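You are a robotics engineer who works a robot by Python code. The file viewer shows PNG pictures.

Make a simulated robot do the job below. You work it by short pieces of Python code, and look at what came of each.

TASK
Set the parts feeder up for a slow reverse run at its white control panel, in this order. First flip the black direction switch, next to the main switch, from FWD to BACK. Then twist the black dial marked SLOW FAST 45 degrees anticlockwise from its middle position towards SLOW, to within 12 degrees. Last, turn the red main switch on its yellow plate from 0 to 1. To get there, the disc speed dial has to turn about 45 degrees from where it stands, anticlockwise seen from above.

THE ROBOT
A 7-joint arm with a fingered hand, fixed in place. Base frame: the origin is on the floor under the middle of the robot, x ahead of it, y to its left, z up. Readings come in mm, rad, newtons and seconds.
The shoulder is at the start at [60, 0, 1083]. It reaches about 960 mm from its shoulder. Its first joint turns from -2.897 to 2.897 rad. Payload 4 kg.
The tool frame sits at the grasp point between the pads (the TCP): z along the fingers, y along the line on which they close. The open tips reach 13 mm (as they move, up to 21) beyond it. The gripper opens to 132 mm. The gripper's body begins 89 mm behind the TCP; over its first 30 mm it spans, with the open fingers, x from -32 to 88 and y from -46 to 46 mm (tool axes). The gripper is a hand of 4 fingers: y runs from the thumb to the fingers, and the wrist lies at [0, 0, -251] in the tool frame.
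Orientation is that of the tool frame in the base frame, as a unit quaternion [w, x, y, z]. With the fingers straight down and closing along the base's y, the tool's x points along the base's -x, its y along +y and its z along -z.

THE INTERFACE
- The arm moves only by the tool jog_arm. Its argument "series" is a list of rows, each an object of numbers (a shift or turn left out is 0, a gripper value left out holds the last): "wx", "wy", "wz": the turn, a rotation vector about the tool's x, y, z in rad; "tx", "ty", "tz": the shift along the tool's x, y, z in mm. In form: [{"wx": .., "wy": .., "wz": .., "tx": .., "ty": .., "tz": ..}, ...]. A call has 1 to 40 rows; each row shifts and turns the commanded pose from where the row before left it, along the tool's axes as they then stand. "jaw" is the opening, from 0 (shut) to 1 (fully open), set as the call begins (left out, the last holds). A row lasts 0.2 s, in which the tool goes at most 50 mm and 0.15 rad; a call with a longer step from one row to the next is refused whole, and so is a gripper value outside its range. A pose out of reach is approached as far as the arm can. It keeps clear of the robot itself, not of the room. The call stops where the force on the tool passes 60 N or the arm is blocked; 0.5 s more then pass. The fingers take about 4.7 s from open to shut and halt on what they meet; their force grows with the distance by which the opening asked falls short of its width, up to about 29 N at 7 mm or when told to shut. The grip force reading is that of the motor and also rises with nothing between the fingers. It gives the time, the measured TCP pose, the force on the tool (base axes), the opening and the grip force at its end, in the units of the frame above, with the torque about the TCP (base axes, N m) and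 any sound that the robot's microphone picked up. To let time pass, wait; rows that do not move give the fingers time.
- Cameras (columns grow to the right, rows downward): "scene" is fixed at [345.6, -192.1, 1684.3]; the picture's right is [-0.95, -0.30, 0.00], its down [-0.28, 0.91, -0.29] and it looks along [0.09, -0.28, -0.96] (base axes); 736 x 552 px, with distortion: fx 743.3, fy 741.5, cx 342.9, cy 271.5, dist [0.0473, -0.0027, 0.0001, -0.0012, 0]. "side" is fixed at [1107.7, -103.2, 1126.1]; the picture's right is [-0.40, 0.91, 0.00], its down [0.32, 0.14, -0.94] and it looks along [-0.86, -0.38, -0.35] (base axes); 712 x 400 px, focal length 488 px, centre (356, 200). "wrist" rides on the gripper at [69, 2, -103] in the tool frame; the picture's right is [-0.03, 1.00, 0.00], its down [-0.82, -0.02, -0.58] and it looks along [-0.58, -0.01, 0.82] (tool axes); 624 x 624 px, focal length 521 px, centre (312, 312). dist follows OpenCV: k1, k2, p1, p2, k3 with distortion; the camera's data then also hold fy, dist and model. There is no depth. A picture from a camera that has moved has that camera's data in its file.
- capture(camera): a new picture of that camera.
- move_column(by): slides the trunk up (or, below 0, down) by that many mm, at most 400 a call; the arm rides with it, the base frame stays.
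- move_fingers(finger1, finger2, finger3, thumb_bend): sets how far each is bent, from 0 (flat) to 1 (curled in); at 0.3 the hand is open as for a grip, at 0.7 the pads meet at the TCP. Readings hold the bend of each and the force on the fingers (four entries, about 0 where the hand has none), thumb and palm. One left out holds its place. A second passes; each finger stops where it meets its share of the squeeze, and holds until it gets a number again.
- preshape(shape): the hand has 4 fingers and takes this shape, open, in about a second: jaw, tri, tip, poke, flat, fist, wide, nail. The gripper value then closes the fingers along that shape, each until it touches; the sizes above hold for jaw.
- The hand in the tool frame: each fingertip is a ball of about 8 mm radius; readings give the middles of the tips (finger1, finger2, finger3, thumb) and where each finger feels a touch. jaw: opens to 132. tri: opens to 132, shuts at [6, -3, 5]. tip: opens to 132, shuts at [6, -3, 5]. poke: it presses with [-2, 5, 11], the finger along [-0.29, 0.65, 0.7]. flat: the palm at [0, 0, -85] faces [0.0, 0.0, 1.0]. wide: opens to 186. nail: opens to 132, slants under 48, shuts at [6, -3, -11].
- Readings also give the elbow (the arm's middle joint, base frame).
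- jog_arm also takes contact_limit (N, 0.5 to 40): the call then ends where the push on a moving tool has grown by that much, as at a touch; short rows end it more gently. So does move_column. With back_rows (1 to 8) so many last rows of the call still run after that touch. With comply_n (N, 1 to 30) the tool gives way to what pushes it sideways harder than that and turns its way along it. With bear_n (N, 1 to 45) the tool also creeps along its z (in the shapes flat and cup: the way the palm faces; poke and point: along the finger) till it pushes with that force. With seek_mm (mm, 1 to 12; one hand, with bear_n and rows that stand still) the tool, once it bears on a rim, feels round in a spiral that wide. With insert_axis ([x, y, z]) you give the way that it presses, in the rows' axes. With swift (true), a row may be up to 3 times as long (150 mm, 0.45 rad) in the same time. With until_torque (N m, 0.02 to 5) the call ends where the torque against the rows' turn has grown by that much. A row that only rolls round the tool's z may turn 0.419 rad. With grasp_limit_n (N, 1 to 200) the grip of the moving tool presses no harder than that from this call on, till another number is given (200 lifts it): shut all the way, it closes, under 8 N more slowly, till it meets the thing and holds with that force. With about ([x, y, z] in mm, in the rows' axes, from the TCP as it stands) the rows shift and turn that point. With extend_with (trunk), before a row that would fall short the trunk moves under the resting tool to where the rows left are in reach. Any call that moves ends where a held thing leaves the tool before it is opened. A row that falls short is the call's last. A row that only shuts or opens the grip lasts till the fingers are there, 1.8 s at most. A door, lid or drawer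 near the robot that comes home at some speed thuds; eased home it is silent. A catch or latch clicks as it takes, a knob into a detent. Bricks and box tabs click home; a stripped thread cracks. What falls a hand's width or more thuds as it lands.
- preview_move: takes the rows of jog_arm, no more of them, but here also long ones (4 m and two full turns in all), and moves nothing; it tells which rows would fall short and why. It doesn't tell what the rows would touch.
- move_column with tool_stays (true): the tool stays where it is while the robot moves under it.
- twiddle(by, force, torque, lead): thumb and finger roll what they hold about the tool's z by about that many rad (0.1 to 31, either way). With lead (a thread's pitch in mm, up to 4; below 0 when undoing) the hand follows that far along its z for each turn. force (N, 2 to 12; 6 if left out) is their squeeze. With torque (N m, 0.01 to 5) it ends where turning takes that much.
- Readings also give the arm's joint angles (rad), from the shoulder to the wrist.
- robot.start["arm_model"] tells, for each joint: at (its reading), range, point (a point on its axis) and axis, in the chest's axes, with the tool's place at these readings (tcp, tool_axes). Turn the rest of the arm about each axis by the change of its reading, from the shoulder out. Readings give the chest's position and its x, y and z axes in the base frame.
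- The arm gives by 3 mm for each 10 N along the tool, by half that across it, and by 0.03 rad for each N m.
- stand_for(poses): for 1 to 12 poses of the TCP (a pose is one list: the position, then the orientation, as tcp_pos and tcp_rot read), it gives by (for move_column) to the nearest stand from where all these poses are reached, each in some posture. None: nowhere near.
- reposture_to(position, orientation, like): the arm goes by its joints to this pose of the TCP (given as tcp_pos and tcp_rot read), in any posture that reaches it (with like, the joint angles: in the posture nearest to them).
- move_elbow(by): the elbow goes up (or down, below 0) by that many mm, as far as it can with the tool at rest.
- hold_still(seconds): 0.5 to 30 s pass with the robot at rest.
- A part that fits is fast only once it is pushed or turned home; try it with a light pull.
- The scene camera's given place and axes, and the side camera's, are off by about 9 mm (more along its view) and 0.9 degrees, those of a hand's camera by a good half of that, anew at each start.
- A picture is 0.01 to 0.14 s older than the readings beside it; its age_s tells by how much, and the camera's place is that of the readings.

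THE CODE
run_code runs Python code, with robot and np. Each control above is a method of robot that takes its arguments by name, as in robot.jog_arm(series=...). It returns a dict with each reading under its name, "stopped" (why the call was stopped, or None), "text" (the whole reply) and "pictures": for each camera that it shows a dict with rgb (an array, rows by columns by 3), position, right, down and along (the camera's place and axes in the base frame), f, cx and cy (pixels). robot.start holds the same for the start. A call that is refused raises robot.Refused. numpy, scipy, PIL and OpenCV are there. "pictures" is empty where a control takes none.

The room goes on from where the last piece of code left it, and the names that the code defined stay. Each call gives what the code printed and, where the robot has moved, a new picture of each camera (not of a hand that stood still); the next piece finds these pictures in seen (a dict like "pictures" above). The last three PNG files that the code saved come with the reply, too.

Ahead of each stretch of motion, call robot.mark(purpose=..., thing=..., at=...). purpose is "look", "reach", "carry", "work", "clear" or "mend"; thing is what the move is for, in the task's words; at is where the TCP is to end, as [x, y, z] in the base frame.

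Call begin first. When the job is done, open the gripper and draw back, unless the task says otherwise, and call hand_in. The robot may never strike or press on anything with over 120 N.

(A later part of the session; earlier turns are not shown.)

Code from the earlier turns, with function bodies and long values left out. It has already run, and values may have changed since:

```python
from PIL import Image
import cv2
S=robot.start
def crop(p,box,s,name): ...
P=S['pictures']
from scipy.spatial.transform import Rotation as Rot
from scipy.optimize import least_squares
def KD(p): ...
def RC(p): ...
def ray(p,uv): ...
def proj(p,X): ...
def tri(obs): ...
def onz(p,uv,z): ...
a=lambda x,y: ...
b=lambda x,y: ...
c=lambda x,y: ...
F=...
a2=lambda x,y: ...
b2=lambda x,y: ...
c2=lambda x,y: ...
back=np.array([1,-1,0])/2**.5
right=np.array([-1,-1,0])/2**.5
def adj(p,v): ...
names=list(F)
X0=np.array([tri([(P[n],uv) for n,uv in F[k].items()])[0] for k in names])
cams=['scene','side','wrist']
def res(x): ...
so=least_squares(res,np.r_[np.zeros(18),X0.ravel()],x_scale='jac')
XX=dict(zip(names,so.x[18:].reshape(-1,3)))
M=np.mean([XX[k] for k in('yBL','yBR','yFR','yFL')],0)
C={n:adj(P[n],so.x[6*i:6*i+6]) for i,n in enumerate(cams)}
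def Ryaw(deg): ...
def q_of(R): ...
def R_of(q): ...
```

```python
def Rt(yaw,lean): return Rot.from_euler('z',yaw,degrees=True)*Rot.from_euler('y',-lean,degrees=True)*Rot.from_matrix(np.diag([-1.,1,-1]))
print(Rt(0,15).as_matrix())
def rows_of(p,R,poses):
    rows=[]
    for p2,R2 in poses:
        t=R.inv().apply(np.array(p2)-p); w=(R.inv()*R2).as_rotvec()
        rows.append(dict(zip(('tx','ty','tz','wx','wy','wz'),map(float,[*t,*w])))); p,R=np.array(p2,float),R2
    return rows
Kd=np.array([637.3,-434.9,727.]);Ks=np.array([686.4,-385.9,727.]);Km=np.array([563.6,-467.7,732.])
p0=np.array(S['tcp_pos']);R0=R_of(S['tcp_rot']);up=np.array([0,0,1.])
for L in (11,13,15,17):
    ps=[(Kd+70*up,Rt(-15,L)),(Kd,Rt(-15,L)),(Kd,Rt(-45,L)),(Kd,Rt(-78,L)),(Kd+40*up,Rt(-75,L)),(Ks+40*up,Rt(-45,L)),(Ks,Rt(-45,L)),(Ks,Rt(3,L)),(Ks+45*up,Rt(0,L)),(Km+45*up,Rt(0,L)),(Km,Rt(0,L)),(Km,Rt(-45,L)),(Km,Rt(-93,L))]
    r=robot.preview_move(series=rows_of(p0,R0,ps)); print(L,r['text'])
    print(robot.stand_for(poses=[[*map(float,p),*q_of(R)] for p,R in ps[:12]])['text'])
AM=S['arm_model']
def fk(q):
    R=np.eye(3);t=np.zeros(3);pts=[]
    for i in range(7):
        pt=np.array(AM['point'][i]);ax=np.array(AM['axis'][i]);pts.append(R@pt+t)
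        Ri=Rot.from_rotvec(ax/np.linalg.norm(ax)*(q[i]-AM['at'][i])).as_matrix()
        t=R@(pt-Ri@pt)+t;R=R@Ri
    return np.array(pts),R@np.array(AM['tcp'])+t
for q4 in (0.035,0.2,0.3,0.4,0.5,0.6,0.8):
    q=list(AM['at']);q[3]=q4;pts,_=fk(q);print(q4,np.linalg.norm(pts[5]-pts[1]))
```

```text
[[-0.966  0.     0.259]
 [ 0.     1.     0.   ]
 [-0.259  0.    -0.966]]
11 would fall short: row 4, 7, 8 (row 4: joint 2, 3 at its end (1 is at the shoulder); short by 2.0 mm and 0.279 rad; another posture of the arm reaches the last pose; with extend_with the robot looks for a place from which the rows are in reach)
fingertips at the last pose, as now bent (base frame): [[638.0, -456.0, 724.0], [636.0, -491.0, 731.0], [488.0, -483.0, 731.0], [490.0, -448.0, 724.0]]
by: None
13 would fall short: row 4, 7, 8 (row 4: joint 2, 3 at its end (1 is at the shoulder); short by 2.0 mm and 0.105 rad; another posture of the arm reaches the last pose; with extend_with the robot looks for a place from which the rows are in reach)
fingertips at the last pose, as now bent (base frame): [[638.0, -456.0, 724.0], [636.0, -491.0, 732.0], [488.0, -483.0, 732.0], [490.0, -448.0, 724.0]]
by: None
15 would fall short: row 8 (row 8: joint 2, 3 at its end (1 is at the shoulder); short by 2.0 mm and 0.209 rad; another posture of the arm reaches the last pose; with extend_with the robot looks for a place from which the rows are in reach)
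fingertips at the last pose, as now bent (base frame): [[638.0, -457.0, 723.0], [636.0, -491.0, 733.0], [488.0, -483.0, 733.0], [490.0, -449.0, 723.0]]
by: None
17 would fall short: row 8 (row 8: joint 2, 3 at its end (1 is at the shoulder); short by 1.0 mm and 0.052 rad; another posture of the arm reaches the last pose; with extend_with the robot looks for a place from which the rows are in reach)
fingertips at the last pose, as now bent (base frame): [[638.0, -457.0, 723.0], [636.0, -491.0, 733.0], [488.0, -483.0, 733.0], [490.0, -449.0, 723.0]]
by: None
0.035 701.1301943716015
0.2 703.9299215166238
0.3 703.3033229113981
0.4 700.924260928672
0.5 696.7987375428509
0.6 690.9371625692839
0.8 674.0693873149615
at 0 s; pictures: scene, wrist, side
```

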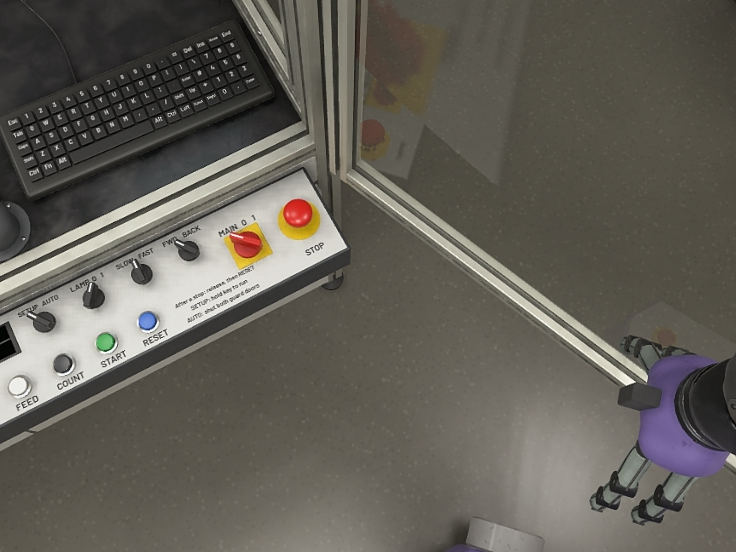

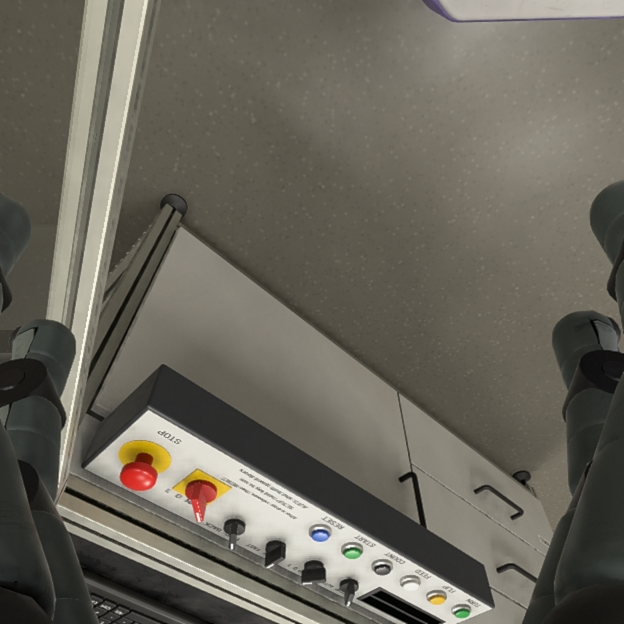

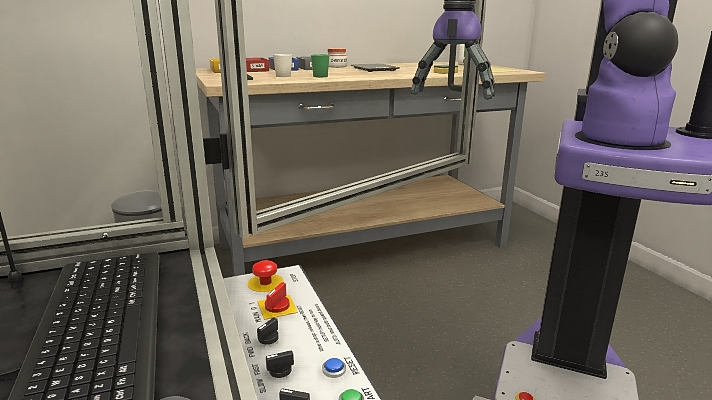

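```python
for dz in (100,150,200):
  for L in (10,12,14):
    ps=[(Kd+70*up,Rt(-15,L)),(Kd,Rt(-15,L)),(Kd,Rt(-45,L)),(Kd,Rt(-78,L)),(Kd+40*up,Rt(-75,L)),(Ks+40*up,Rt(-45,L)),(Ks,Rt(-45,L)),(Ks,Rt(3,L)),(Ks+45*up,Rt(0,L)),(Km+45*up,Rt(0,L)),(Km,Rt(0,L)),(Km,Rt(-45,L)),(Km,Rt(-93,L))]
    ps=[(p+dz*up,R) for p,R in ps]
    r=robot.preview_move(series=rows_of(p0,R0,ps)); print(dz,L,r['text'].split('\n')[0],[int(np.linalg.norm(p+R.apply([0,0,-251])-[60,0,1083])) for p,R in ps])
```

```text
100 10 every row is in reach [685, 682, 679, 690, 689, 694, 693, 700, 699, 657, 656, 643, 660]
100 12 every row is in reach [677, 674, 671, 684, 683, 685, 685, 693, 692, 651, 650, 635, 655]
100 14 every row is in reach [669, 666, 662, 678, 676, 677, 676, 686, 685, 645, 644, 626, 650]
150 10 every row is in reach [691, 683, 680, 691, 693, 698, 694, 701, 704, 662, 657, 645, 661]
150 12 every row is in reach [683, 675, 672, 685, 687, 689, 686, 694, 696, 656, 651, 636, 656]
150 14 every row is in reach [675, 667, 663, 679, 680, 681, 677, 687, 689, 650, 645, 628, 651]
200 10 would fall short: row 9 (row 9: the arm is stretched; short by 46.0 mm and 0.052 rad; another posture of the arm reaches the last pose; with extend_with the robot looks for a place from which the rows are in reach) [701, 688, 685, 696, 701, 705, 699, 706, 712, 671, 663, 650, 667]
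200 12 every row is in reach [693, 680, 677, 690, 694, 697, 690, 699, 704, 664, 656, 642, 661]
200 14 every row is in reach [685, 672, 668, 683, 687, 688, 682, 692, 697, 658, 650, 633, 656]
at 0 s; pictures: scene, wrist, side
```

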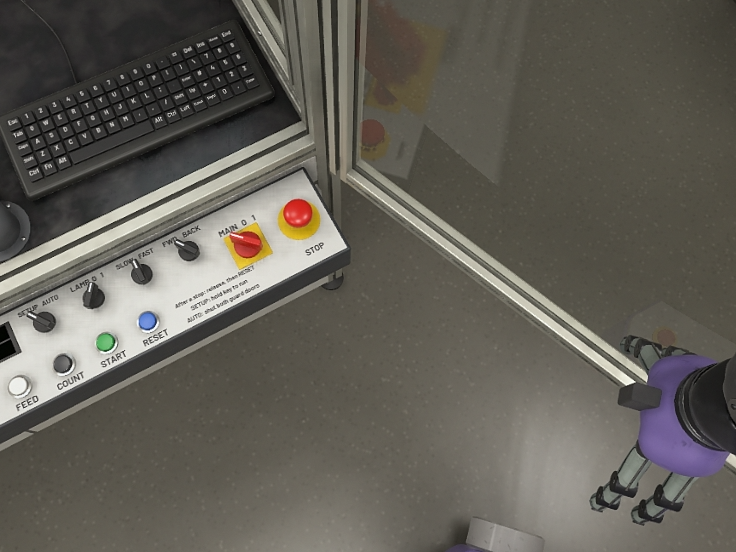

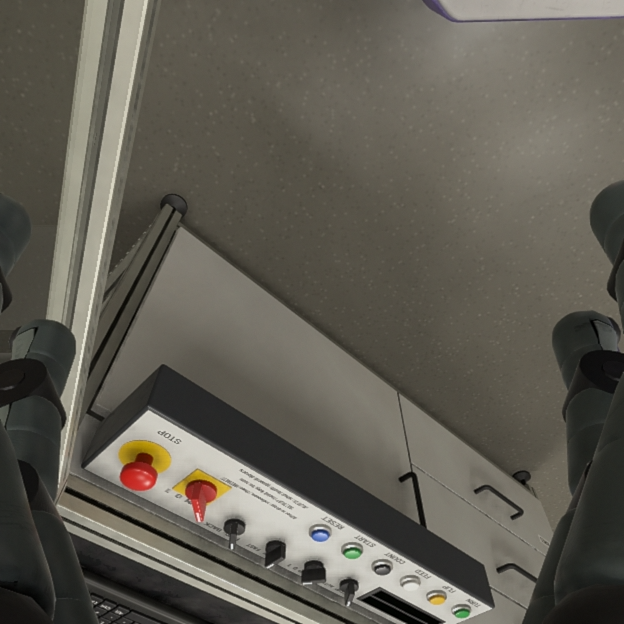

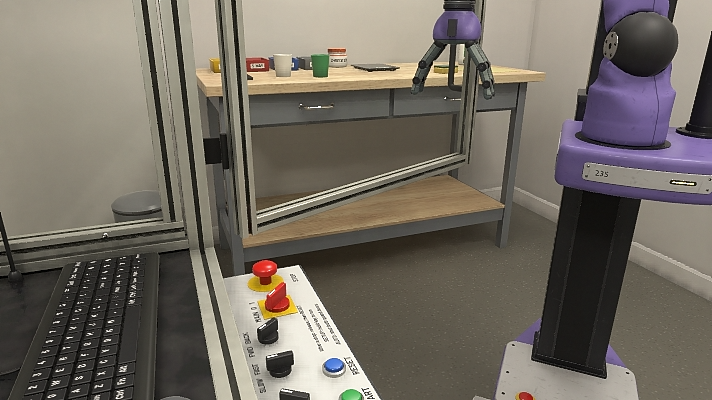

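```python
LEAN=12.5
log=[]
def show(r):
    for k in ('stopped','clock','tcp_pos','contact_force','torque','grip_width','grip_force','finger forces','fingertips','joint angles','elbow','chest position'): print(k,r.get(k))
    R=R_of(r['tcp_rot']); e=(R*Rot.from_matrix(np.diag([-1.,1,-1])).inv()).as_euler('ZYX',degrees=True); print('yaw,-lean,roll',e)
    for k in r:
        if k not in S and k!='text': print('  +',k,r[k])
def ease(n):
    t=np.arange(1,n+1)/n; return t*t*(3-2*t)
cmd=[p0.copy(),R0]
def go(poses,jaw=None,**kw):
    rows=rows_of(cmd[0],cmd[1],poses)
    if jaw is not None: rows[0]['jaw']=float(jaw)
    r=robot.jog_arm(series=rows,**kw); log.append(r)
    if r['stopped']: cmd[:]=[np.array(r['tcp_pos']),R_of(r['tcp_rot'])]
    else: cmd[:]=[np.array(poses[-1][0],float),poses[-1][1]]
    return r
H=Kd+Rt(-15,LEAN).apply([0,0,-65]); H1=H+120*up; c1=np.array([400,-290,985.])
poses=[((1-s)**2*p0+2*s*(1-s)*c1+s*s*H1,Rt(-15*s,LEAN*s)) for s in ease(20)]
print(robot.preview_move(series=rows_of(p0,R0,poses))['text'])
robot.mark(purpose='reach',thing='black direction switch',at=[float(v) for v in Kd])
try:
    r=go(poses,jaw=30/132)
    show(r); print(cmd[0]); V1=r
except robot.Refused as e: print('refused',e)
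```

```text
every row is in reach
fingertips at the last pose, as now bent (base frame): [[627.0, -356.0, 902.0], [661.0, -365.0, 910.0], [622.0, -508.0, 910.0], [588.0, -499.0, 902.0]]
refused a row must be an object with the names that the interface gives
at 0 s; pictures: scene, wrist, side
```

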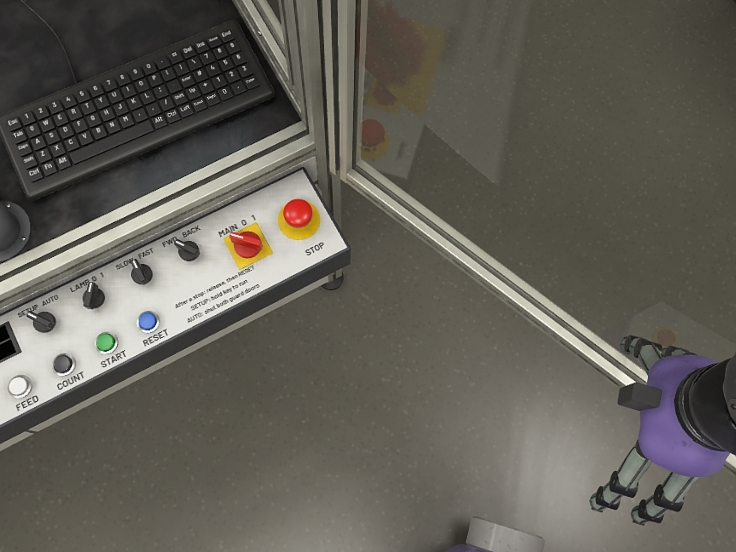

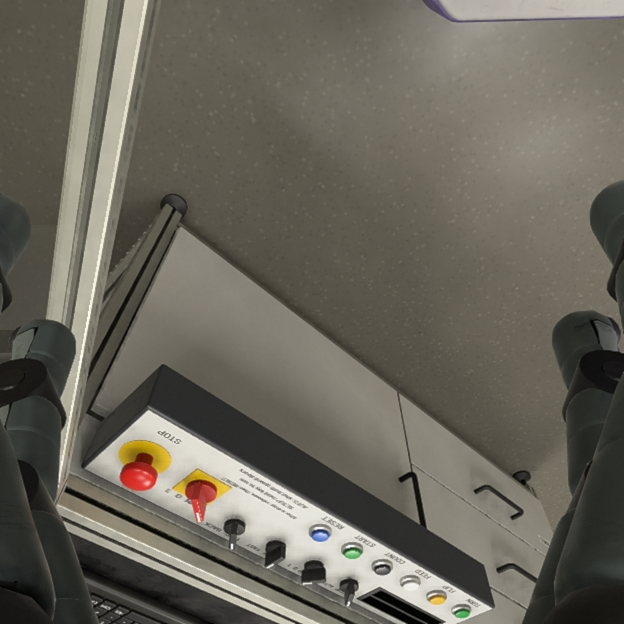

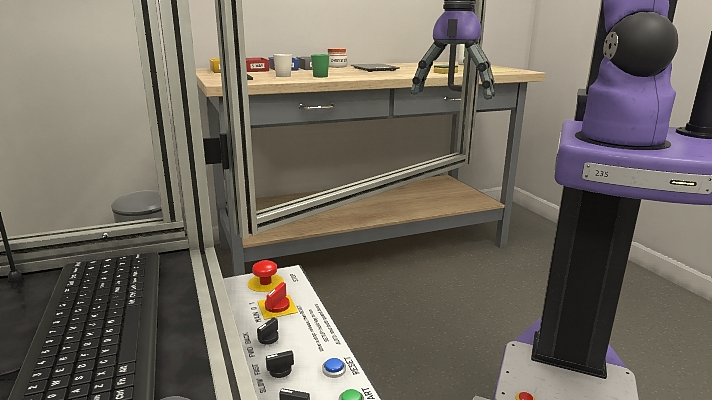

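```python
def go(poses,jaw=None,**kw):
    rows=rows_of(cmd[0],cmd[1],poses)
    if jaw is not None: kw['jaw']=float(jaw)
    r=robot.jog_arm(series=rows,**kw); log.append(r)
    if r['stopped']: cmd[:]=[np.array(r['tcp_pos']),R_of(r['tcp_rot'])]
    else: cmd[:]=[np.array(poses[-1][0],float),poses[-1][1]]
    return r
r=go(poses,jaw=30/132)
show(r); print(cmd[0],list(r['pictures'])); V1=r
```

```text
stopped None
clock 4.6
tcp_pos [624.8, -431.4, 911.7]
contact_force [0.1, -0.3, -0.1]
torque [0.0, -0.02, 0.05]
grip_width 29.9
grip_force 0.0
finger forces [0.0, 0.0, 0.1, 0.0, 0.0, 0.0]
fingertips [[17.6, 23.6, 5.0], [-18.3, 23.2, 5.1], [-17.3, -23.2, 5.2], [17.3, -23.0, 5.2]]
joint angles [-2.129, -1.196, -2.217, 0.876, -0.843, 1.161, -1.649]
elbow [269.9, -285.2, 1196.3]
chest position [0.1, 0.9, 1083.6]
yaw,-lean,roll [-15.006 -12.061  -0.149]
  + joints allow a turn about the tool's z of [4.712, -1.396]
[ 623.711 -431.259  910.459] []
at 5 s; pictures: scene, wrist, side
```

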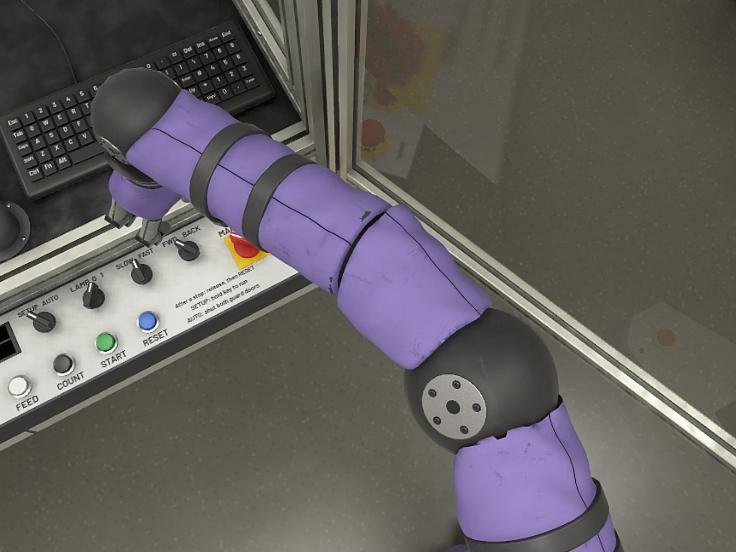

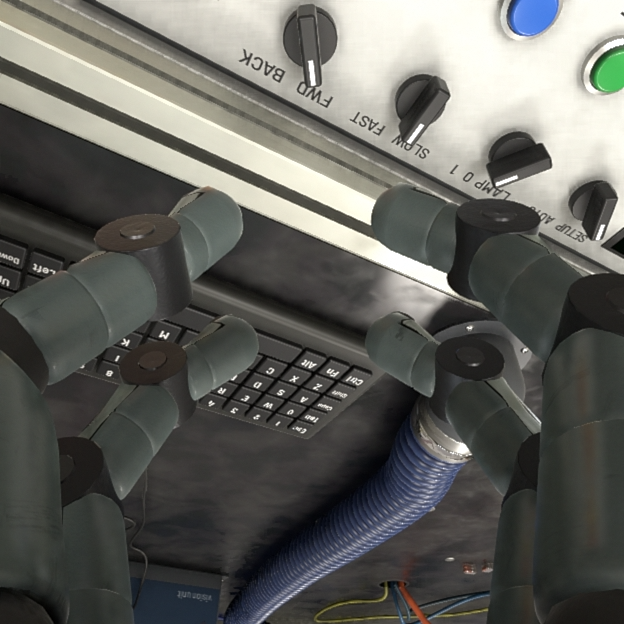

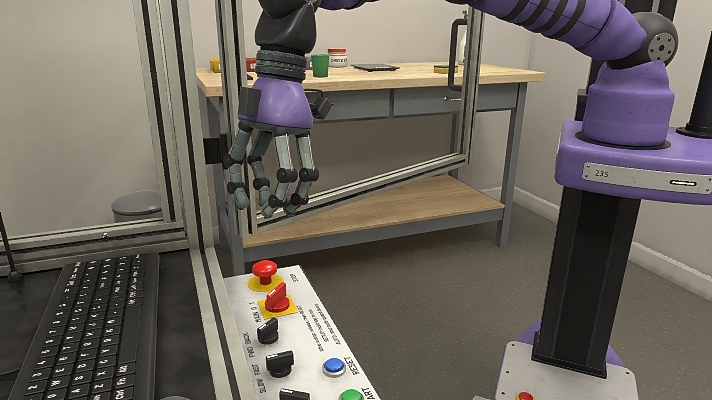

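```python
P1={k:dict(v) for k,v in seen.items()}
print({k:v for k,v in P1['wrist'].items() if k!='rgb'})
crop(P1['wrist'],(270,0,570,200),5,'a.png')
crop(P1['side'],(210,110,340,230),9,'b.png')
def tool2w(r,X): return np.array(r['tcp_pos'])+R_of(r['tcp_rot']).apply(X)
def overlay(p,pts,box,s,name,circ=[],lines=[]):
    im=np.array(Image.fromarray(p['rgb']).crop(box).resize(((box[2]-box[0])*s,(box[3]-box[1])*s),Image.BICUBIC))
    f=lambda X:np.round((proj(p,X)-box[:2])*s).astype(int)
    for X in pts: cv2.circle(im,tuple(map(int,f(X)[0])),3,(0,255,0),-1)
    for X,rad in circ:
        d=np.array(X)-p['position'];d/=np.linalg.norm(d);e1=np.cross(d,[0.1,0.2,1]);e1/=np.linalg.norm(e1);e2=np.cross(d,e1)
        cv2.polylines(im,[f([X+rad*(np.cos(t)*e1+np.sin(t)*e2) for t in np.linspace(0,6.283,40)]).astype(np.int32)],True,(255,255,0),1)
    for L in lines: cv2.polylines(im,[f(L).astype(np.int32)],True,(0,255,255),1)
    Image.fromarray(im).save(name)
tips=tool2w(V1,V1['fingertips'])
overlay(P1['wrist'],list(tips)+[XX[k] for k in('dirmark','spdmark','lampmark','blue','green')],(0,0,624,624),2,'c.png',[(t,8) for t in tips])
```

```text
{'position': array([ 539.3, -408.1,  997. ]), 'right': array([0.283, 0.959, 0.004]), 'down': array([ 0.646, -0.195,  0.738]), 'along': array([ 0.708, -0.206, -0.675]), 'f': 521.1, 'cx': 312.0, 'cy': 312.0, 'age_s': 0.027}
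at 5 s; pictures: a.png, b.png, c.png
```

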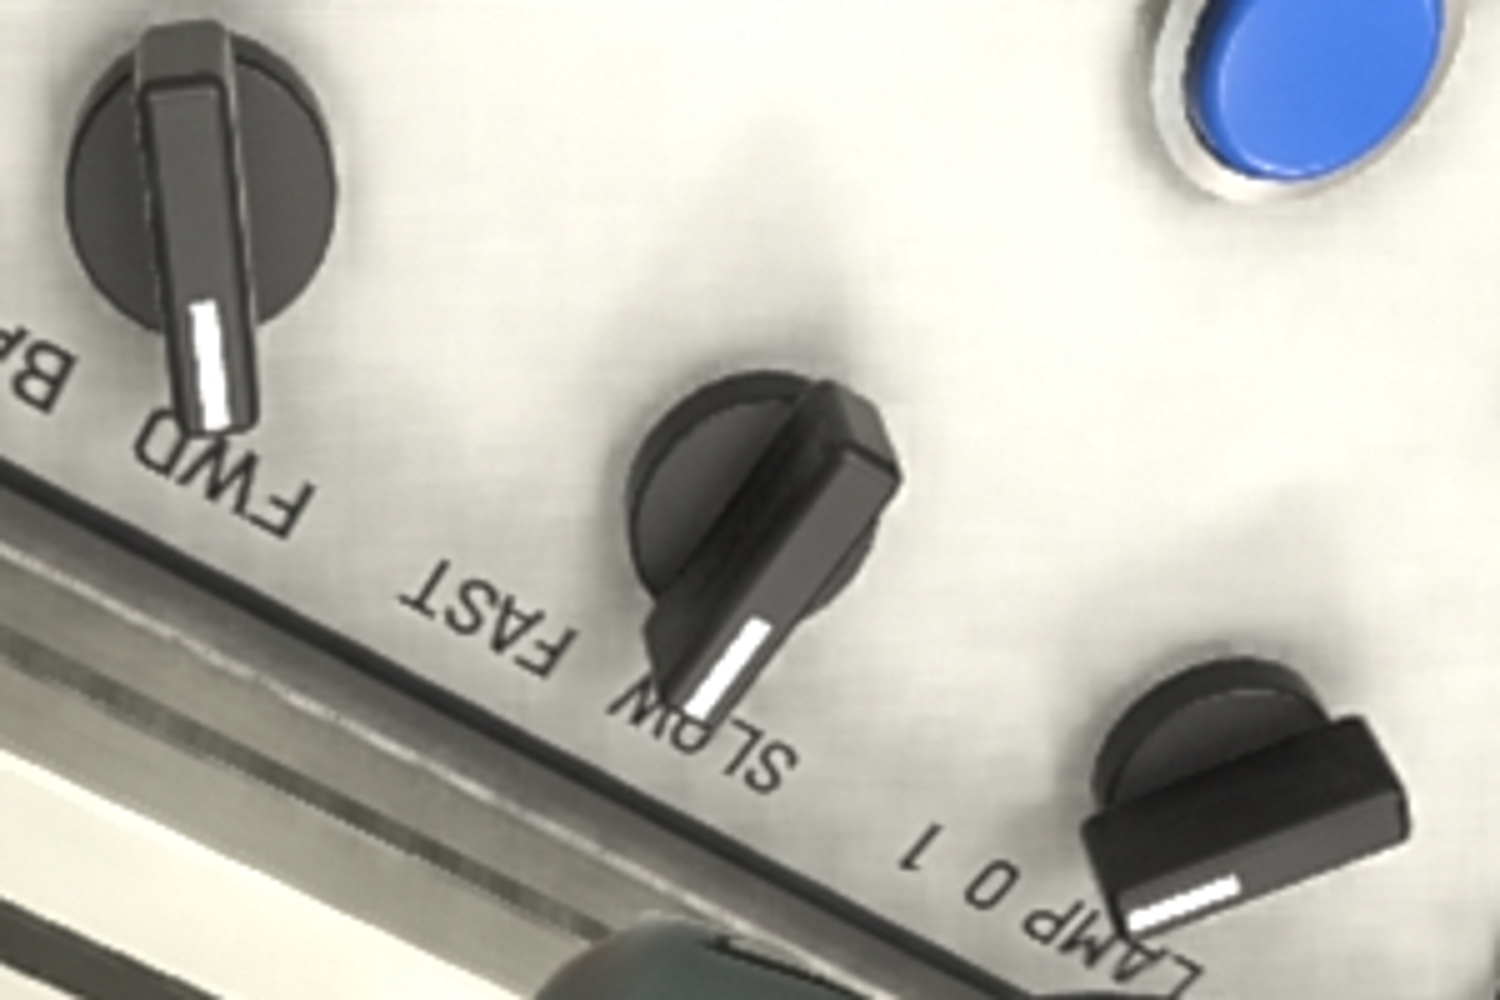

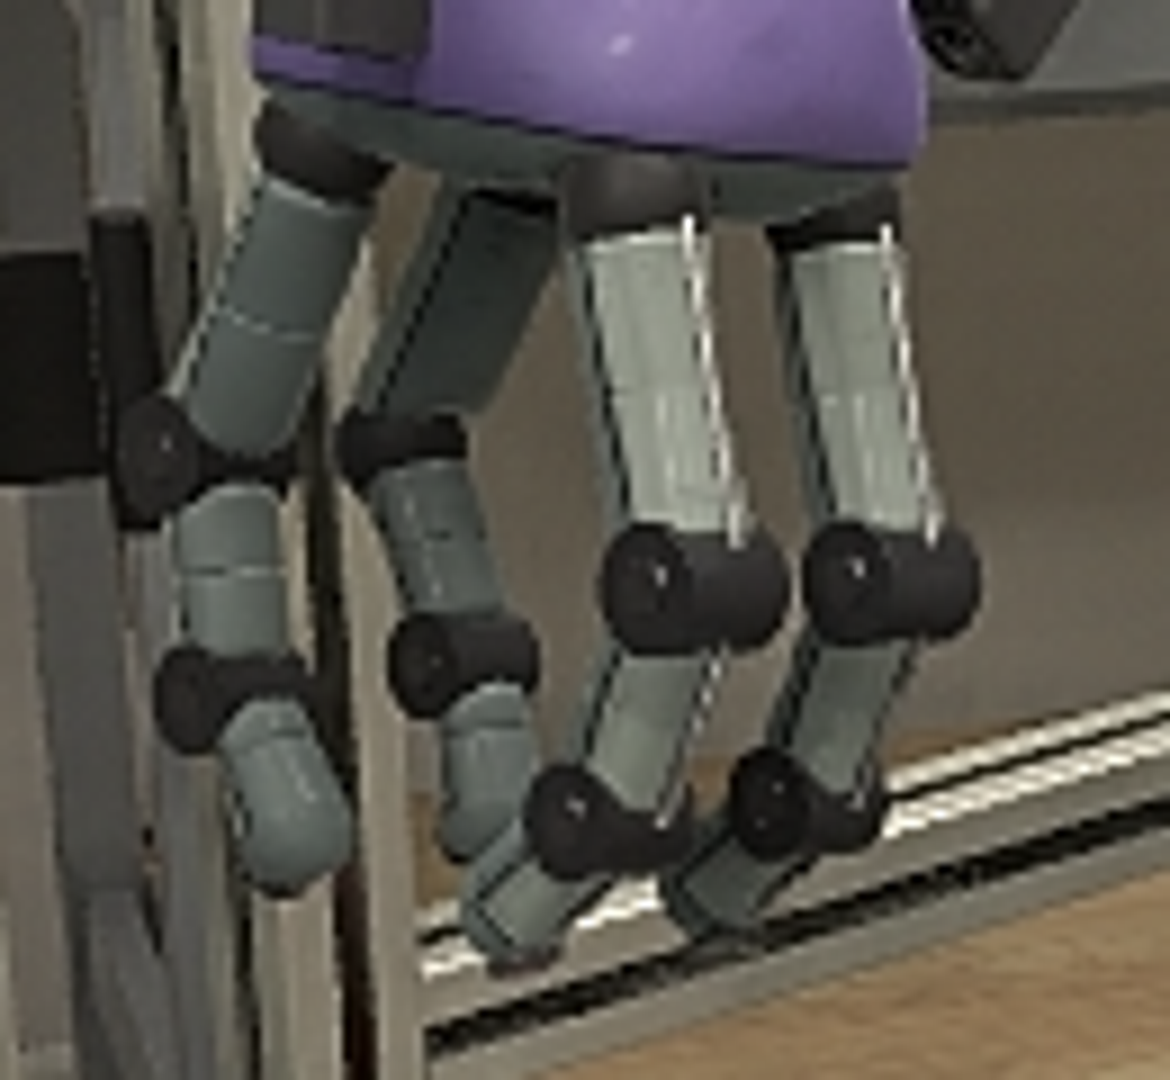

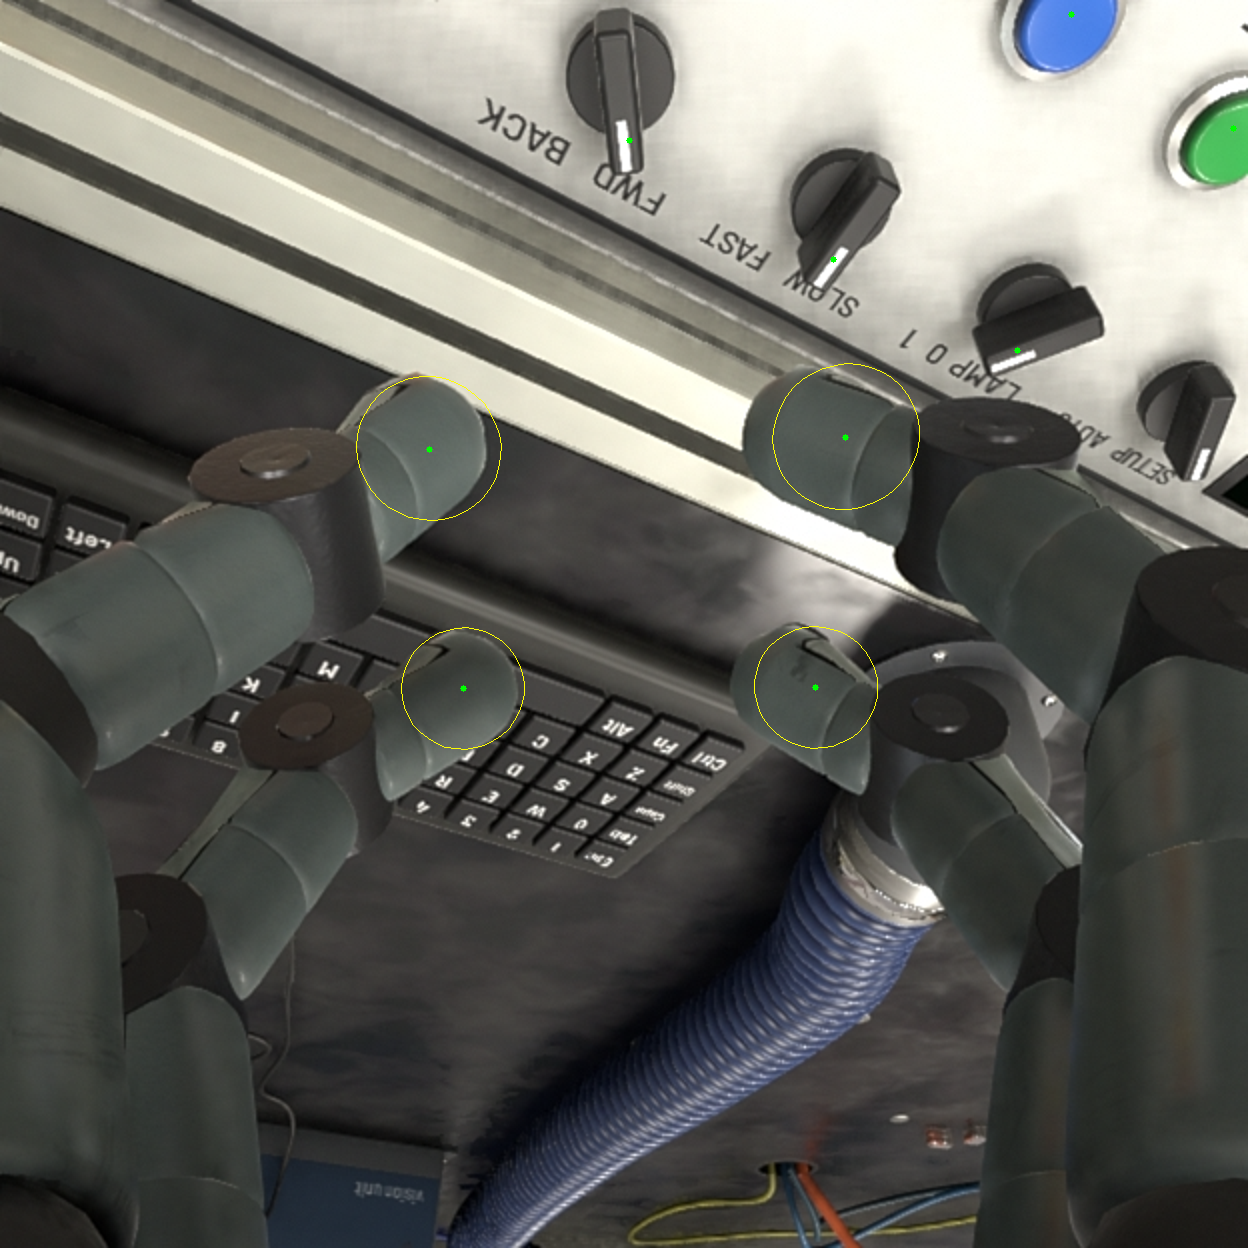

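```python
r=robot.move_column(by=-120); show(r); V2=r; cmd[0]=cmd[0]-120*up
```

```text
stopped None
clock 6.8
tcp_pos [624.7, -432.0, 793.4]
contact_force [-0.6, -0.8, -0.3]
torque [0.0, 0.01, 0.03]
grip_width 29.9
grip_force 0.0
finger forces [0.0, 0.0, 0.0, 0.0, 0.1, 0.1]
fingertips [[17.6, 23.6, 5.0], [-18.3, 23.2, 5.1], [-17.3, -23.2, 5.2], [17.3, -23.0, 5.2]]
joint angles [-2.135, -1.187, -2.239, 0.878, -0.82, 1.15, -1.653]
elbow [270.6, -281.1, 1080.4]
chest position [-0.3, -0.3, 963.7]
yaw,-lean,roll [-15.24  -12.284  -0.093]
at 7 s; pictures: scene, wrist, side
```

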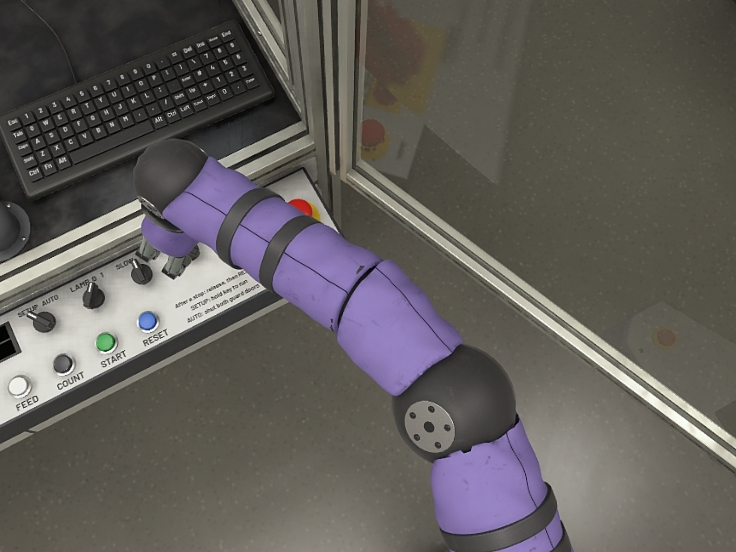

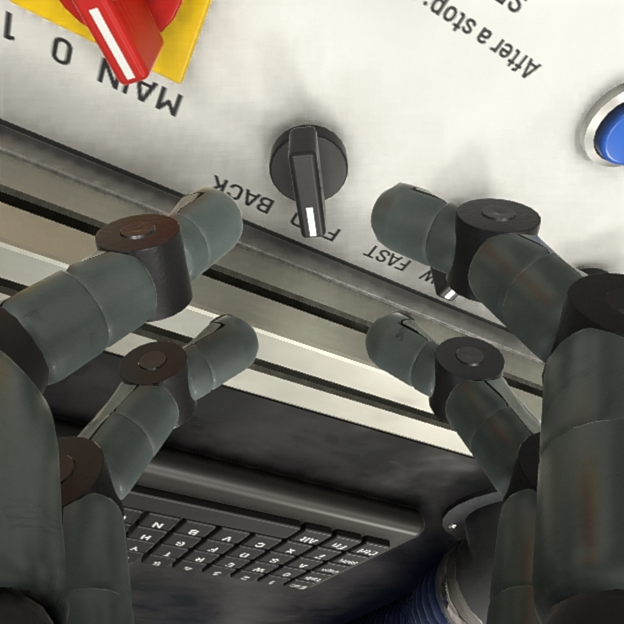

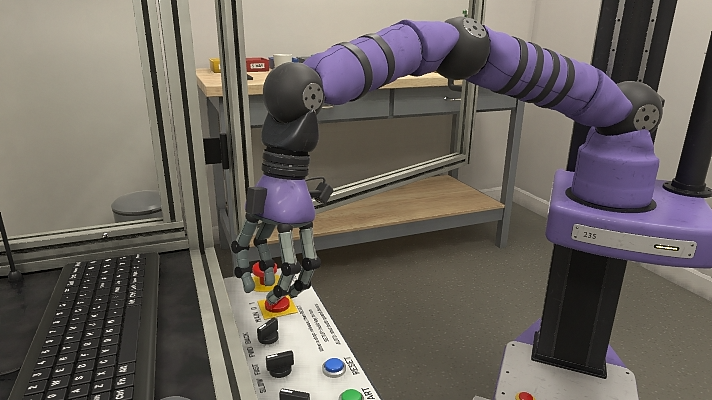

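```python
P2={k:dict(v) for k,v in seen.items()}
crop(P2['wrist'],(40,0,400,260),4,'a.png')
crop(P2['side'],(215,230,345,390),8,'b.png')
crop(P2['wrist'],(80,170,560,410),3,'c.png')
```

```text
at 7 s; pictures: a.png, b.png, c.png
```

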